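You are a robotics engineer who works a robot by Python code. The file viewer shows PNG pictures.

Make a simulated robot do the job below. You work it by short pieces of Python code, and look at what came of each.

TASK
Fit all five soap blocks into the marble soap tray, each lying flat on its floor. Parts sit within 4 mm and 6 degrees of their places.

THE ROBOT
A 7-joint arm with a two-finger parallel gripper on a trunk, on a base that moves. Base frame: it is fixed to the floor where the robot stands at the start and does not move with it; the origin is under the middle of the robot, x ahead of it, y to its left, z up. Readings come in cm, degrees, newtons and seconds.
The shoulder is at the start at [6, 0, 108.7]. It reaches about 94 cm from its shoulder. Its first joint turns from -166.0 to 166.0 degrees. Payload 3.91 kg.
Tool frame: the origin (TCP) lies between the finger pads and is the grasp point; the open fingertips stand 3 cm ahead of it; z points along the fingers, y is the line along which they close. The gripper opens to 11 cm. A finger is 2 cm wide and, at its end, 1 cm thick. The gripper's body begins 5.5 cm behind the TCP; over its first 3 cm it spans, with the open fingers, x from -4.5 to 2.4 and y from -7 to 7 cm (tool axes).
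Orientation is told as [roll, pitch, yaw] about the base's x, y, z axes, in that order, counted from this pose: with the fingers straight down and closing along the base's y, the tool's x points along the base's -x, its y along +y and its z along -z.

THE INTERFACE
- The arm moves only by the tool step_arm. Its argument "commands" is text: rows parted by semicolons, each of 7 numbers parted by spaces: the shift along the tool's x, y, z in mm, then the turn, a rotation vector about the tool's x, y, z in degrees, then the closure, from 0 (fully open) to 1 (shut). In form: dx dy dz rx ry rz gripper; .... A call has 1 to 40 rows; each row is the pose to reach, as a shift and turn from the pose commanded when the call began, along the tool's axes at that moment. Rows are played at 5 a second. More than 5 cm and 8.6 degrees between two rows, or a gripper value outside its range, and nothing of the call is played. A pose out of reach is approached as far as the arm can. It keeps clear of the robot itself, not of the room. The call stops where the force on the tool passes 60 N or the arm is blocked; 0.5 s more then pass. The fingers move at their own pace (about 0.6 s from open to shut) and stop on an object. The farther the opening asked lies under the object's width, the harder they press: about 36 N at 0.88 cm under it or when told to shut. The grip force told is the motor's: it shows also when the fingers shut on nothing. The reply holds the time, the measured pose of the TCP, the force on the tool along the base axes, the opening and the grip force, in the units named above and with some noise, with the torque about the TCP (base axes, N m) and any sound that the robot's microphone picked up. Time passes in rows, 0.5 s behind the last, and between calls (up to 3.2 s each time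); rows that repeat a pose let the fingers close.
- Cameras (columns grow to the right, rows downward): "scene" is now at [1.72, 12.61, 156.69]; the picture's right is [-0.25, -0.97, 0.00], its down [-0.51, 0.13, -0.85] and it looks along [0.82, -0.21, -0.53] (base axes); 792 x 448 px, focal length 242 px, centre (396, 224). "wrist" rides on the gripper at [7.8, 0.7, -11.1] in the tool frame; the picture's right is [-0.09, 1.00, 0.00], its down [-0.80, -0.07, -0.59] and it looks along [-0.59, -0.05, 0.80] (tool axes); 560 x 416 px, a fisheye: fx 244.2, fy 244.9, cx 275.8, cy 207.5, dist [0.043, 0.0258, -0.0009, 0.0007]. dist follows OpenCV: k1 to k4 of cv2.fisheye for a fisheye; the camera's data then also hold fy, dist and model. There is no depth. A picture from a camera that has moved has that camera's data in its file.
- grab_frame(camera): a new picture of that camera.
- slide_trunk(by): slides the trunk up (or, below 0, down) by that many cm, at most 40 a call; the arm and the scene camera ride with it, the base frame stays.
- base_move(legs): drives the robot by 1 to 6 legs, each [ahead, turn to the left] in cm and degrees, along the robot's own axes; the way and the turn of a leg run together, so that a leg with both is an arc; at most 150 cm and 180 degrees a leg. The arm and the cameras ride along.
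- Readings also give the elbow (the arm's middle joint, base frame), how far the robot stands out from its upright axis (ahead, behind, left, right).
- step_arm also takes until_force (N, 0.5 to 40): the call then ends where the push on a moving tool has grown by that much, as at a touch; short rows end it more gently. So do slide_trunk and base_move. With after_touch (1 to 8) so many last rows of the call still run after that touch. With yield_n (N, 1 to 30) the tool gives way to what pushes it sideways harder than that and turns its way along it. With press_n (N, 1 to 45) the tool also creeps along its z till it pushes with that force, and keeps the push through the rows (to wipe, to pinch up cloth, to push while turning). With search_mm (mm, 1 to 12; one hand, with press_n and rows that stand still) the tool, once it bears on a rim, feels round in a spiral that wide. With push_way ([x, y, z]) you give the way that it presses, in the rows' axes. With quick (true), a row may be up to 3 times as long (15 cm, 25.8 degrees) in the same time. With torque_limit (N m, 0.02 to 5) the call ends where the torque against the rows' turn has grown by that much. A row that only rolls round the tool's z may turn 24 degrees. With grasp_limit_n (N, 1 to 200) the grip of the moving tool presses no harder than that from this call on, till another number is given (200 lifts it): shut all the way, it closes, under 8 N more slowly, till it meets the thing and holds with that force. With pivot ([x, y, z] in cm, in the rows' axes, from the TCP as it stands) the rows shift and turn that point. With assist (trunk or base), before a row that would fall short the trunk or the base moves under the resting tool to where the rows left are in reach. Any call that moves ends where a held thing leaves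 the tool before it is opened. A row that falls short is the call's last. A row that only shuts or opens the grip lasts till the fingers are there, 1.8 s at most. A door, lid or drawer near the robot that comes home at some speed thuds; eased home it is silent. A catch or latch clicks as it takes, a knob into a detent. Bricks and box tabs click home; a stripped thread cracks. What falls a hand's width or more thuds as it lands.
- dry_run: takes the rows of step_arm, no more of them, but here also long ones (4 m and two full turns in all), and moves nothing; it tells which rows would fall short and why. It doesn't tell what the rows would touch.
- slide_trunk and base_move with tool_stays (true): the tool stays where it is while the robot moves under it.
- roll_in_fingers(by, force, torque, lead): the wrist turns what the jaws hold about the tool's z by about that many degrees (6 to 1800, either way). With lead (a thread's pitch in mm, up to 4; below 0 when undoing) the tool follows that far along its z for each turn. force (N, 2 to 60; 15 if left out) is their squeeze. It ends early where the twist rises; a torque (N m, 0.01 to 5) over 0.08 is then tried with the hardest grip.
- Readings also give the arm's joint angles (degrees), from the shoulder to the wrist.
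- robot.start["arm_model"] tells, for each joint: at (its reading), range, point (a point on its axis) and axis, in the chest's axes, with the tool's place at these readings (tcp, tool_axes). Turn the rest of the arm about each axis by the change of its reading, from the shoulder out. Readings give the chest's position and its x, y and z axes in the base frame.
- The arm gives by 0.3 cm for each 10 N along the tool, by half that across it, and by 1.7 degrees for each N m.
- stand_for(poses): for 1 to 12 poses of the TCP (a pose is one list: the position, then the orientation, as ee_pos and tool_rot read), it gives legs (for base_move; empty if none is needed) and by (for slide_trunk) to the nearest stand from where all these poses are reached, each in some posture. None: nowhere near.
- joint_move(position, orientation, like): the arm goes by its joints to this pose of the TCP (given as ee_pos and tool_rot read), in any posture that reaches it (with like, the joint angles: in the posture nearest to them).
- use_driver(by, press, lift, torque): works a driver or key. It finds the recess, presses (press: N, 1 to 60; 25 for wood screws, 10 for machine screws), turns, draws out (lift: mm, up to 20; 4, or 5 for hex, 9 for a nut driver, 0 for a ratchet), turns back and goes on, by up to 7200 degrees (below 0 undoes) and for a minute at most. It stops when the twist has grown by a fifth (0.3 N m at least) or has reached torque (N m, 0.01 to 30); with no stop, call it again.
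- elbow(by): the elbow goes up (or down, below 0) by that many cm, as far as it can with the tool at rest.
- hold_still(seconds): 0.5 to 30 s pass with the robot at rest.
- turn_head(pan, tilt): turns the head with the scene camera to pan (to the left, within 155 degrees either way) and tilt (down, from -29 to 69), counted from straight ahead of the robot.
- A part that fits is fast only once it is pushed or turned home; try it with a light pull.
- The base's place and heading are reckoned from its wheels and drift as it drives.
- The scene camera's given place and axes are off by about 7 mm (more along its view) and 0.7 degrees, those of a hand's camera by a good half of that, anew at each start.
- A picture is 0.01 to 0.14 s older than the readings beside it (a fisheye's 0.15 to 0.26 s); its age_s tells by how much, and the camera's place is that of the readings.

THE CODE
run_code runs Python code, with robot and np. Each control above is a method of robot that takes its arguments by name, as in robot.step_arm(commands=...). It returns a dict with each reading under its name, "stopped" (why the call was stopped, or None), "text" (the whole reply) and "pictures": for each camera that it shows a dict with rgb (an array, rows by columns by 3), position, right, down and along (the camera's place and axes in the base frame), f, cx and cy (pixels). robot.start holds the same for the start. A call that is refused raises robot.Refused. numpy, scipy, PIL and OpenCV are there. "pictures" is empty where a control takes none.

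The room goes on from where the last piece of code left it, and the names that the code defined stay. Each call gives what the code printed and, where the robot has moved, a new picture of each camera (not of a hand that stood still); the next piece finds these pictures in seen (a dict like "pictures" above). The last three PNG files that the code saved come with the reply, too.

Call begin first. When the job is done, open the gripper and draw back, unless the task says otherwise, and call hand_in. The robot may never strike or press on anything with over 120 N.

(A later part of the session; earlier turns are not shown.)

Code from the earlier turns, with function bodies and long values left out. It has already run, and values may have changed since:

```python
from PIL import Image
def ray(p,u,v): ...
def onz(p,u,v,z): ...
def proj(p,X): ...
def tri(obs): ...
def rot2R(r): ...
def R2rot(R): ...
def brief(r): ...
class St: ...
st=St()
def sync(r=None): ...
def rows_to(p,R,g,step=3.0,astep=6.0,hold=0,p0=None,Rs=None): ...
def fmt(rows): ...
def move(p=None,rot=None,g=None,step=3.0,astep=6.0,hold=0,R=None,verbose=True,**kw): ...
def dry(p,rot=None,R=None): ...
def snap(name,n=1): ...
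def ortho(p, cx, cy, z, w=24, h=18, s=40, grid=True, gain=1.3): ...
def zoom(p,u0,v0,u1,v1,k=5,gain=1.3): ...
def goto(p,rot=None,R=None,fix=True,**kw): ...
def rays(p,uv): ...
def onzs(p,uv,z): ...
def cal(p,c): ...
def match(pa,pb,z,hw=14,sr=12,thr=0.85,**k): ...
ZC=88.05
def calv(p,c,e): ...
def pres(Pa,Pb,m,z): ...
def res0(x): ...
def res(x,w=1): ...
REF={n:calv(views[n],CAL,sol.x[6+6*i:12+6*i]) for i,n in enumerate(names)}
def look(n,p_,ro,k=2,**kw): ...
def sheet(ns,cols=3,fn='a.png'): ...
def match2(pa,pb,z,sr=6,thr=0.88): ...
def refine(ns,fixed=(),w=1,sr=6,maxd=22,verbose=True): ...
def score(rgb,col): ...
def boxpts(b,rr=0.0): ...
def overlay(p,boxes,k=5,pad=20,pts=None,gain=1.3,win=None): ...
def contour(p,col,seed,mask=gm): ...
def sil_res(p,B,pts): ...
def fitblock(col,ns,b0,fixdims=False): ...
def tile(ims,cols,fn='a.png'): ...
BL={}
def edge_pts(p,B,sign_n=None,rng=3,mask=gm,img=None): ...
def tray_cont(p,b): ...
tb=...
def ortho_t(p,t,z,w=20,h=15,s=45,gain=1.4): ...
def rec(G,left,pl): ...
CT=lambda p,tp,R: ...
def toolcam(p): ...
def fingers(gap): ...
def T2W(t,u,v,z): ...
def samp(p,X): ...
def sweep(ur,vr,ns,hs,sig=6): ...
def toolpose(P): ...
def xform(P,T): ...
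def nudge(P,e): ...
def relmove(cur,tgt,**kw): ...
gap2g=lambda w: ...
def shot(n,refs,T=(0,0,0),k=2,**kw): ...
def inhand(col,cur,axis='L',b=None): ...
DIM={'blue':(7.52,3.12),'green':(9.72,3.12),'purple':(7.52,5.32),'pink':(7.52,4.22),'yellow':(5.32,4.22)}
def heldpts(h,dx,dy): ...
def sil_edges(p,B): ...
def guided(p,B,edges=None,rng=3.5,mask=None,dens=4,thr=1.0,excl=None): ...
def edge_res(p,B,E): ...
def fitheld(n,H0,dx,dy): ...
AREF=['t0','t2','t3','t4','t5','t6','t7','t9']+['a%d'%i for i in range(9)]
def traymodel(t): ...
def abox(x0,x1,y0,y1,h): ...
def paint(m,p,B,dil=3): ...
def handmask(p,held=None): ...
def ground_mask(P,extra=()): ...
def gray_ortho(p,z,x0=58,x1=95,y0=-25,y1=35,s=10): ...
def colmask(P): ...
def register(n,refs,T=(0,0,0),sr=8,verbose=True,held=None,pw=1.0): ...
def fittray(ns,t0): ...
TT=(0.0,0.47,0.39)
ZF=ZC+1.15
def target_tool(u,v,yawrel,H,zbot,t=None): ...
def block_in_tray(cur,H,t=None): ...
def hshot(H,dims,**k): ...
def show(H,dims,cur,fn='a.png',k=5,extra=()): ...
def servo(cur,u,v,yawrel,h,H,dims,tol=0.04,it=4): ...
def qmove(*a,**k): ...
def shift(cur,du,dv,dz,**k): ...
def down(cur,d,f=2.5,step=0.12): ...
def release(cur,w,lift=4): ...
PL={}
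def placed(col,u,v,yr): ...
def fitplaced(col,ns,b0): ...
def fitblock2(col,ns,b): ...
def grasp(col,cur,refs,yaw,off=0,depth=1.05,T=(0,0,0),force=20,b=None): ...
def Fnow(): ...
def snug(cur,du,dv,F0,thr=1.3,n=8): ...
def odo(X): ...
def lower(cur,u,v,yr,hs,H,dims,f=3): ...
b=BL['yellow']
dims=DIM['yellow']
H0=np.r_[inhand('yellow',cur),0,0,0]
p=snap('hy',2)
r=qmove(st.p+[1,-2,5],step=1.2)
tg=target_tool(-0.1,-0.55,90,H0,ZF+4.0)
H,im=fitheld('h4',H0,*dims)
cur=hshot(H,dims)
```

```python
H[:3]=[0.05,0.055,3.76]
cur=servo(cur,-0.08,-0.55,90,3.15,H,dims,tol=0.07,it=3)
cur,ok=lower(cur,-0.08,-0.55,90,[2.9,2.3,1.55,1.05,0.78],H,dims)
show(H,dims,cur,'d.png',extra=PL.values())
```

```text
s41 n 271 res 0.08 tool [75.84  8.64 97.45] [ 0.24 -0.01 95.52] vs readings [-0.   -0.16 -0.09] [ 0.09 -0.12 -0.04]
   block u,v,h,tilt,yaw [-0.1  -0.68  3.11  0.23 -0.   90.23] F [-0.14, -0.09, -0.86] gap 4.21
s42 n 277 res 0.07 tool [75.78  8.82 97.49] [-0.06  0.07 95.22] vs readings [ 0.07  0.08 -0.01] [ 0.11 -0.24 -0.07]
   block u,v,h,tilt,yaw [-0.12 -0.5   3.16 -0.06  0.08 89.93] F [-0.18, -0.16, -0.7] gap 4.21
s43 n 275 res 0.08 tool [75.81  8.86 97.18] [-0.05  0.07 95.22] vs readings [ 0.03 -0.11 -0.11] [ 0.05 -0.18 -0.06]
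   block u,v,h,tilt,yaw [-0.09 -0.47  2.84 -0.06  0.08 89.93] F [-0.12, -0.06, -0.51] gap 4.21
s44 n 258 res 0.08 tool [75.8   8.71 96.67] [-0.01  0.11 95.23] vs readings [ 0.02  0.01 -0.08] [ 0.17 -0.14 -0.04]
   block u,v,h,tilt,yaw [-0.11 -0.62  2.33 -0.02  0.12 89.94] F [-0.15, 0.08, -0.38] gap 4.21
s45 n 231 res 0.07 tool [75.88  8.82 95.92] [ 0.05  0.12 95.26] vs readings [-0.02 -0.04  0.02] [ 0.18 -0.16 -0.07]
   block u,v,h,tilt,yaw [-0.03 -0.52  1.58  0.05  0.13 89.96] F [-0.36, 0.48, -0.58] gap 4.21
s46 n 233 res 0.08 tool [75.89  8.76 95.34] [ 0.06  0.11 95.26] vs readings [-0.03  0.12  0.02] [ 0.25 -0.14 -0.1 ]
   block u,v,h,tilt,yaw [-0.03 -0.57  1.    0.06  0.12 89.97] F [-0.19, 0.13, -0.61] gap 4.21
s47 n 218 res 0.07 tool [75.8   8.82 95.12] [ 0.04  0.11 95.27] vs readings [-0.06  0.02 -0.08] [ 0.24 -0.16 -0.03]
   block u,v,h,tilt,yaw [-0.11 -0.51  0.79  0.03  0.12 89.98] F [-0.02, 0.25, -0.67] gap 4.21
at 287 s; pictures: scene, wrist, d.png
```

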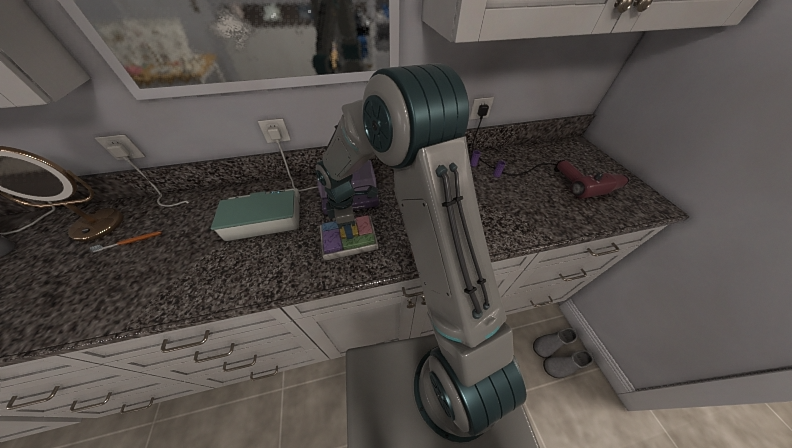

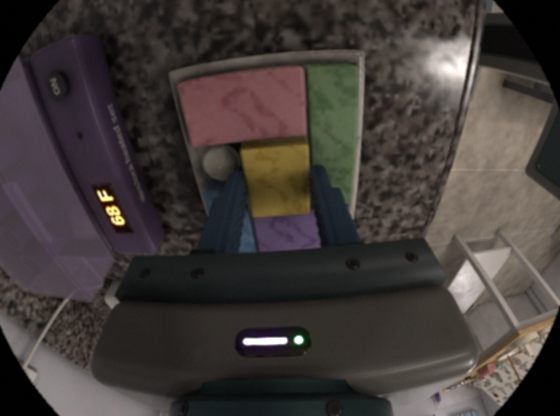

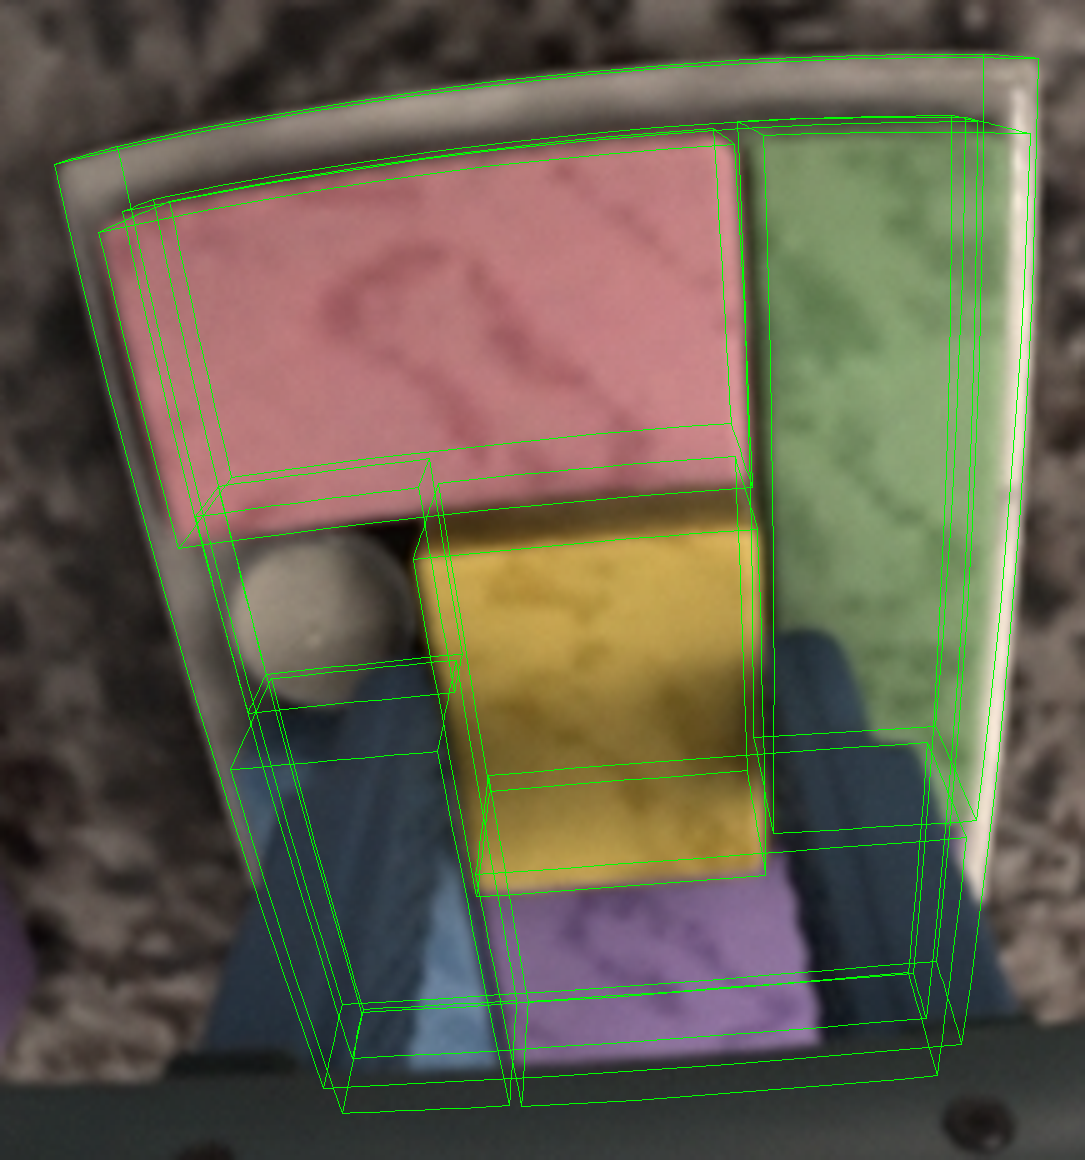

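```python
r=qmove(g=gap2g(4.21+0.7),hold=4); print(r['text'])
shift(cur,0,0,2,step=0.5); shift(cur,0,0,2,step=1,hold=1)
look('e0',[76,13,99],[0,0,95],g=0); register('e0',AREF,TT)
look('e1',[79.5,9,98.5],[0,0,0]); register('e1',AREF,TT)
look('e2',[73,9,98.5],[0,0,0]); register('e2',AREF,TT)
look('e3',[76,0,98.5],[0,0,0]); register('e3',AREF,TT)
look('e4',[76,17,98.5],[0,0,0]); register('e4',AREF,TT)
ns=['e0','e1','e2','e3','e4']
t_,Es=fittray(ns,tb)
PL['yellow']=placed('yellow',-0.1,-0.5,90)
NOM={'green':(-3.85,-2.75),'purple':(-1.65,4.95),'pink':(1.65,-5.5),'yellow':(0,-0.55),'blue':(3.85,3.85)}
for k in PL: PL[k]=fitplaced(k,ns,PL[k]); print('    nominal',NOM[k])
# height of each top face, from the match of its marbling between views, at two ends
for k,(u,v) in NOM.items():
    L,W=DIM[k]; du,dv=(L,W) if k in('purple','pink') else (W,L); out=[]
    for s_ in(-1,1):
        ur=(u-du/2+0.4,u+du/2-0.4); vr=(v-dv/2+0.4,v+dv/2-0.4)
        if du>dv: ur=(ur[0],u) if s_<0 else (u,ur[1])
        else: vr=(vr[0],v) if s_<0 else (v,vr[1])
        U,V=np.meshgrid(np.linspace(*ur,5),np.linspace(*vr,5))
        good=[n for n in ns if samp(REF[n],T2W(tb,U,V,ZC+3.9))[1].min()>0]
        h,sc=sweep(ur,vr,good,np.arange(3.3,5,0.03),sig=4); out.append((round(float(h),2),round(float(sc),2),len(good)))
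    print(k,out)
ortho_t(REF['e1'],tb,ZF+2.7,s=60).save('c.png'); sheet(['e0','e2','e3','e4'],2,'d.png')
```

```text
clock: 288.7
ee_pos: [75.93, 8.33, 95.17]
tool_rot: [-0.1, 0.3, 95.0]
wrist_force: [-0.5, 0.5, 0.1]
mean force: [0.17, 0.28, -0.1]
torque: [-0.01, 0.0, -0.02]
finger_gap: 4.92
gripper_force: 0.0
joint angles: [-15.2, 32.0, 11.5, 106.8, -9.5, 42.1, -63.7]
elbow: [52.93, -4.24, 138.98]
joints allow a turn about the tool's z of: [290.0, -150.0]
trunk travel left (down, up): [-53.3, 7.7]
robot x, y, heading: [24.44, -10.95, -0.8]
stands out: [56.8, 25.1, 25.8, 25.8]
chest position: [24.71, -10.95, 108.96]
chest axes: [[0.9999, -0.015, -0.0001], [0.015, 0.9999, -0.0001], [0.0001, 0.0001, 1.0]]
head pan, tilt: [-10.0, 50.0]
e0 [76.14, 12.99, 99.25] [0.4, 0.2, 95.0] [-20.0, 31.0, 11.5, 100.2, -7.7, 50.0, -60.9] [-0.2, 0.7, -0.7]
e0 n 168 res 0.11 tool [76.01 13.54 99.08] [ 0.64  0.2  95.4 ] vs readings [-0.07  0.06 -0.12] [0.33 0.04 0.07]
e1 [79.57, 8.9, 98.58] [0.0, 0.2, -0.2] [-30.7, 33.0, -10.4, 97.4, 7.5, 50.5, 16.4] [-0.1, 0.0, -0.2]
e1 n 246 res 0.05 tool [79.51  9.42 98.58] [-0.04  0.29  0.16] vs readings [-0.09 -0.05 -0.02] [ 0.01 -0.11 -0.04]
e2 [73.03, 9.02, 98.64] [0.0, 0.2, -0.2] [-34.4, 25.8, -10.3, 110.3, 6.5, 44.7, 19.7] [-1.0, 0.0, -0.4]
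e2 n 582 res 0.05 tool [72.97  9.38 98.48] [0.03 0.21 0.27] vs readings [ 0.09 -0.18 -0.01] [ 0.02 -0.05 -0.05]
e3 [75.99, 0.01, 98.65] [0.0, 0.2, -0.2] [-23.6, 25.6, -11.3, 110.5, 7.0, 44.8, 7.6] [-0.6, -1.2, 0.5]
e3 n 325 res 0.07 tool [76.01  0.39 98.62] [0.04 0.26 0.3 ] vs readings [-0.01 -0.09 -0.04] [-0.03 -0.09 -0.04]
e4 [76.07, 16.96, 98.52] [-0.1, 0.2, -0.2] [-40.2, 33.8, -10.6, 96.3, 7.8, 50.9, 25.6] [-0.9, -0.7, -0.2]
e4 n 579 res 0.05 tool [75.95 17.38 98.38] [-0.05  0.3   0.27] vs readings [-0.   -0.11 -0.07] [ 0.04  0.11 -0.05]
tray [75.8   9.25  5.42] d [-0.01 -0.02 -0.01] res 0.22 265
blue u,v,yaw [3.86 3.87] 90.48
    nominal (3.85, 3.85)
green u,v,yaw [-4.05 -2.82] 89.43
    nominal (-3.85, -2.75)
purple u,v,yaw [-1.65  5.03] -0.14
    nominal (-1.65, 4.95)
pink u,v,yaw [ 1.54 -5.58] 0.15
    nominal (1.65, -5.5)
yellow u,v,yaw [-0.11 -0.52] 89.96
    nominal (0, -0.55)
green [(3.99, 0.99, 3), (3.99, 0.99, 5)]
purple [(3.99, 0.97, 4), (3.99, 0.97, 4)]
pink [(3.99, 0.98, 4), (3.99, 0.93, 3)]
yellow [(4.02, 0.98, 3), (3.99, 0.98, 3)]
blue [(4.02, 0.98, 3), (3.99, 0.97, 3)]
at 300 s; pictures: scene, wrist, c.png, d.png
```

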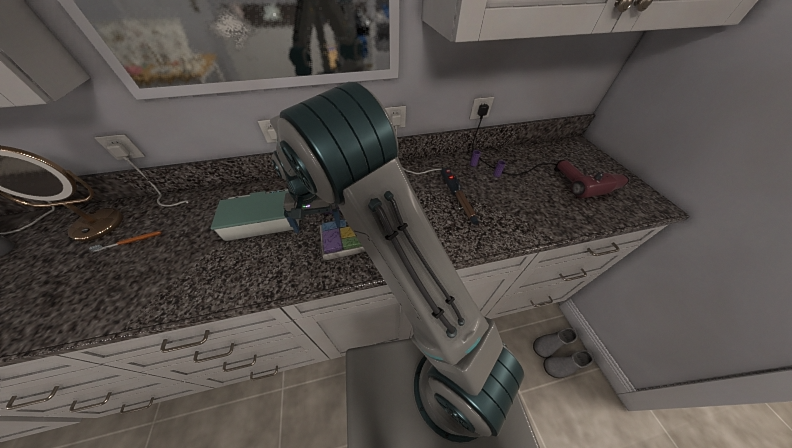

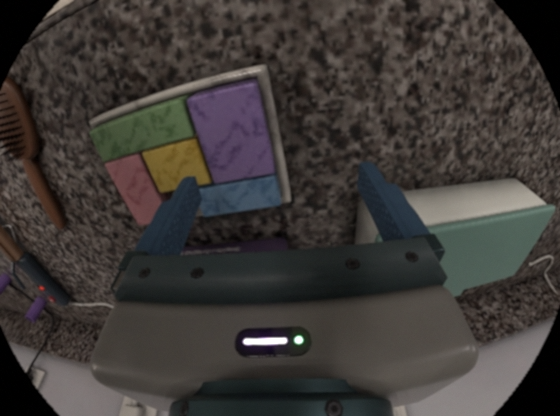

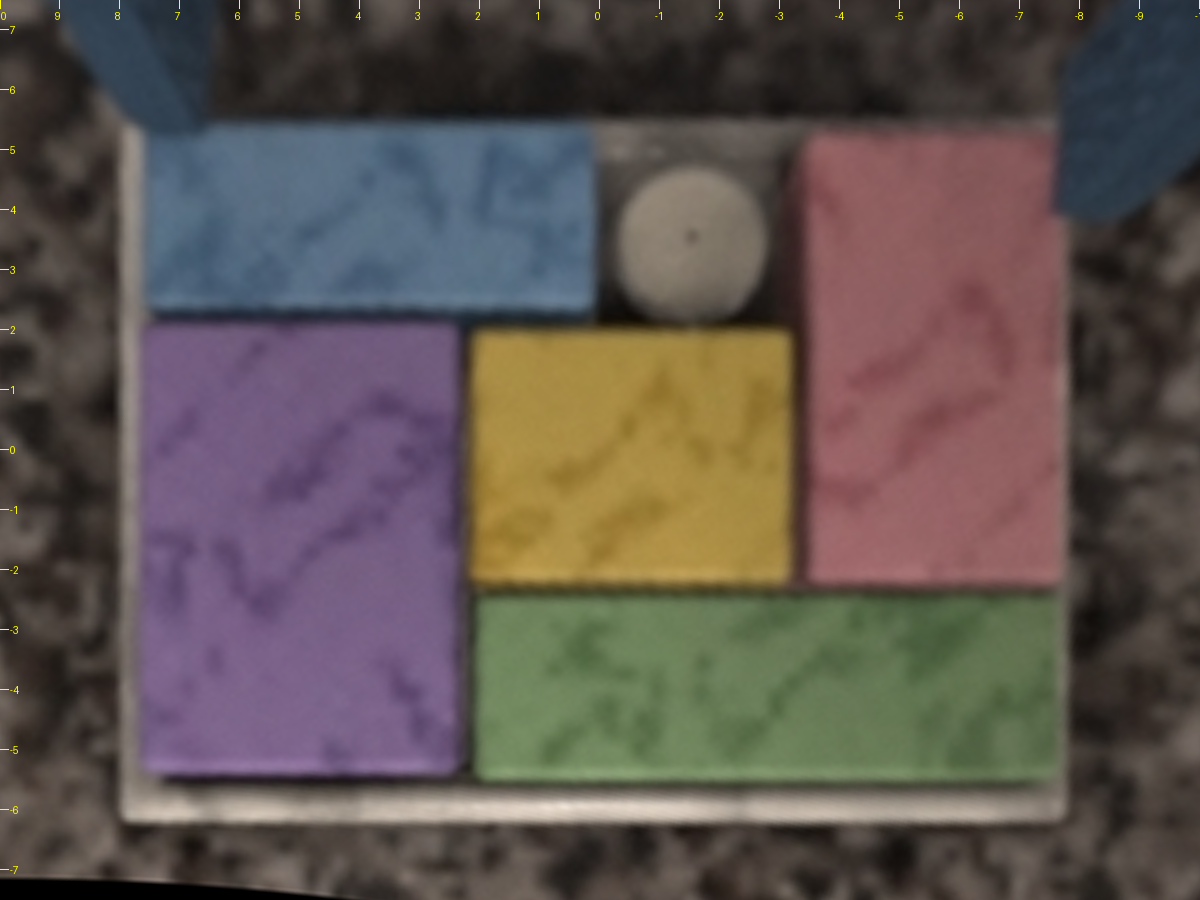

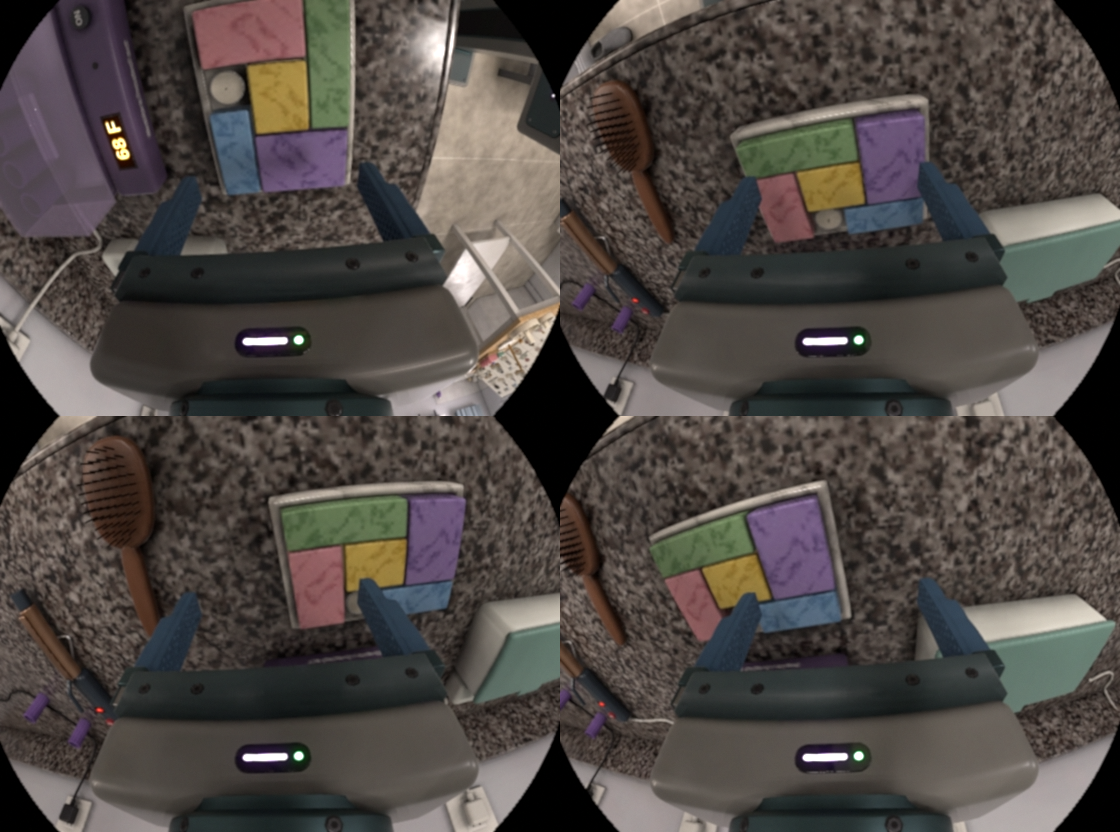

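```python
qmove([72,12,106],[0,0,0],g=0)
r=qmove([57,-28,112],[0,0,0],hold=2); brief(r)
robot.hold_still(seconds=3)
p=robot.grab_frame(camera='scene')['pictures']['scene']
Image.fromarray(np.clip(p['rgb'][150:320,150:500]*1.3,0,255).astype(np.uint8)).resize((1400,680),Image.LANCZOS).save('c.png')
```

```text
{'stopped': None, 'ee_pos': [56.91, -27.88, 112.25], 'tool_rot': [0.1, 0.2, -0.1], 'wrist_force': [0.2, 0.1, -0.4], 'torque': [-0.03, -0.01, 0.02], 'finger_gap': 11.0, 'gripper_force': 0.1, 'joint angles': [-14.3, -9.9, -41.4, 127.1, -7.6, 60.9, -23.8], 'elbow': [27.68, -13.94, 146.52], 'robot x, y, heading': [24.44, -10.95, -0.8]}
at 307 s; pictures: scene, wrist, c.png
```

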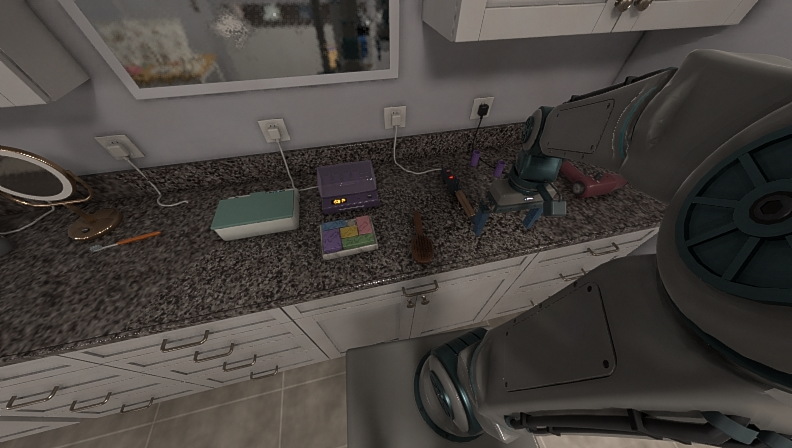

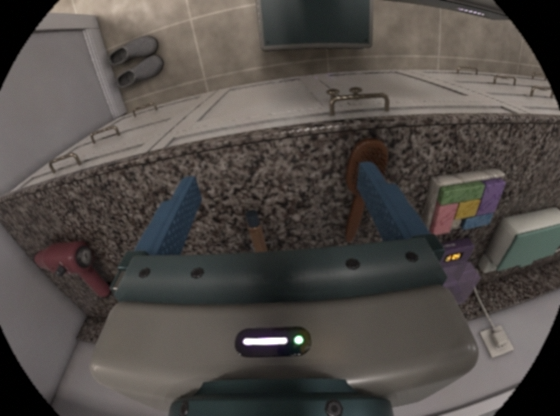

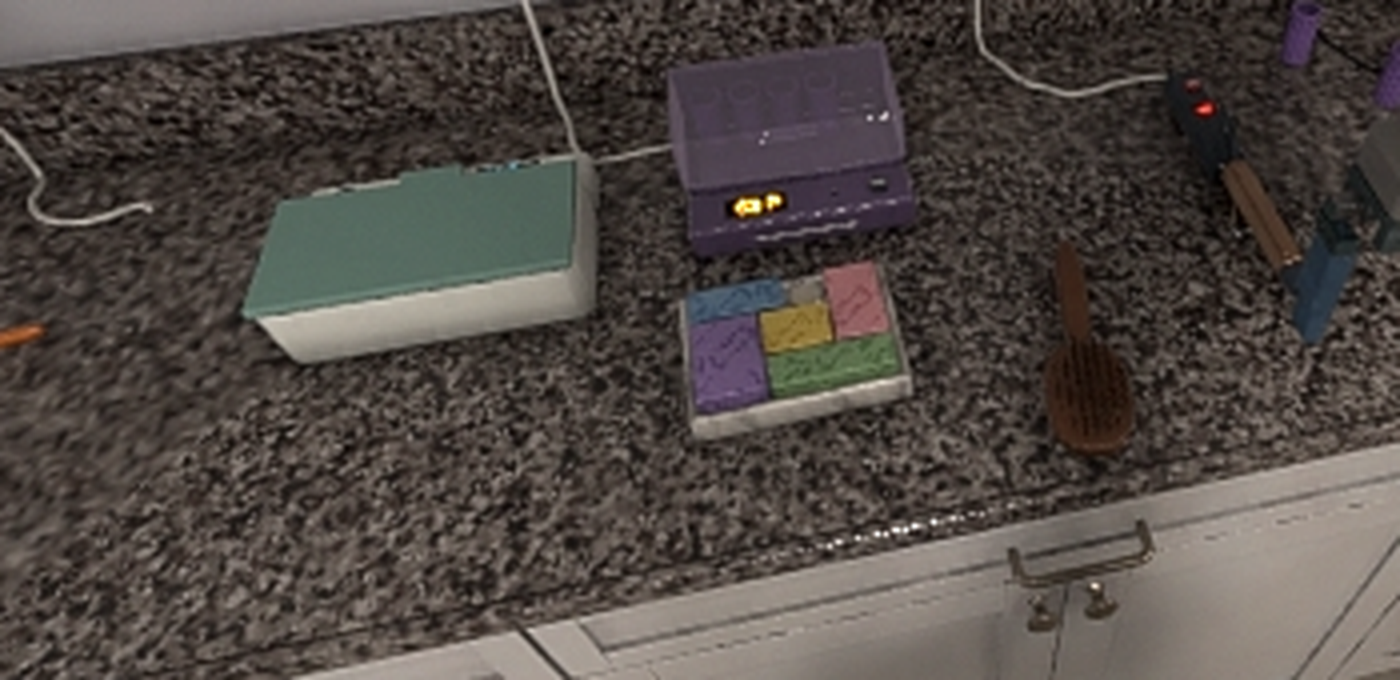

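Request:
hand_in()

```text
Handed in.
```

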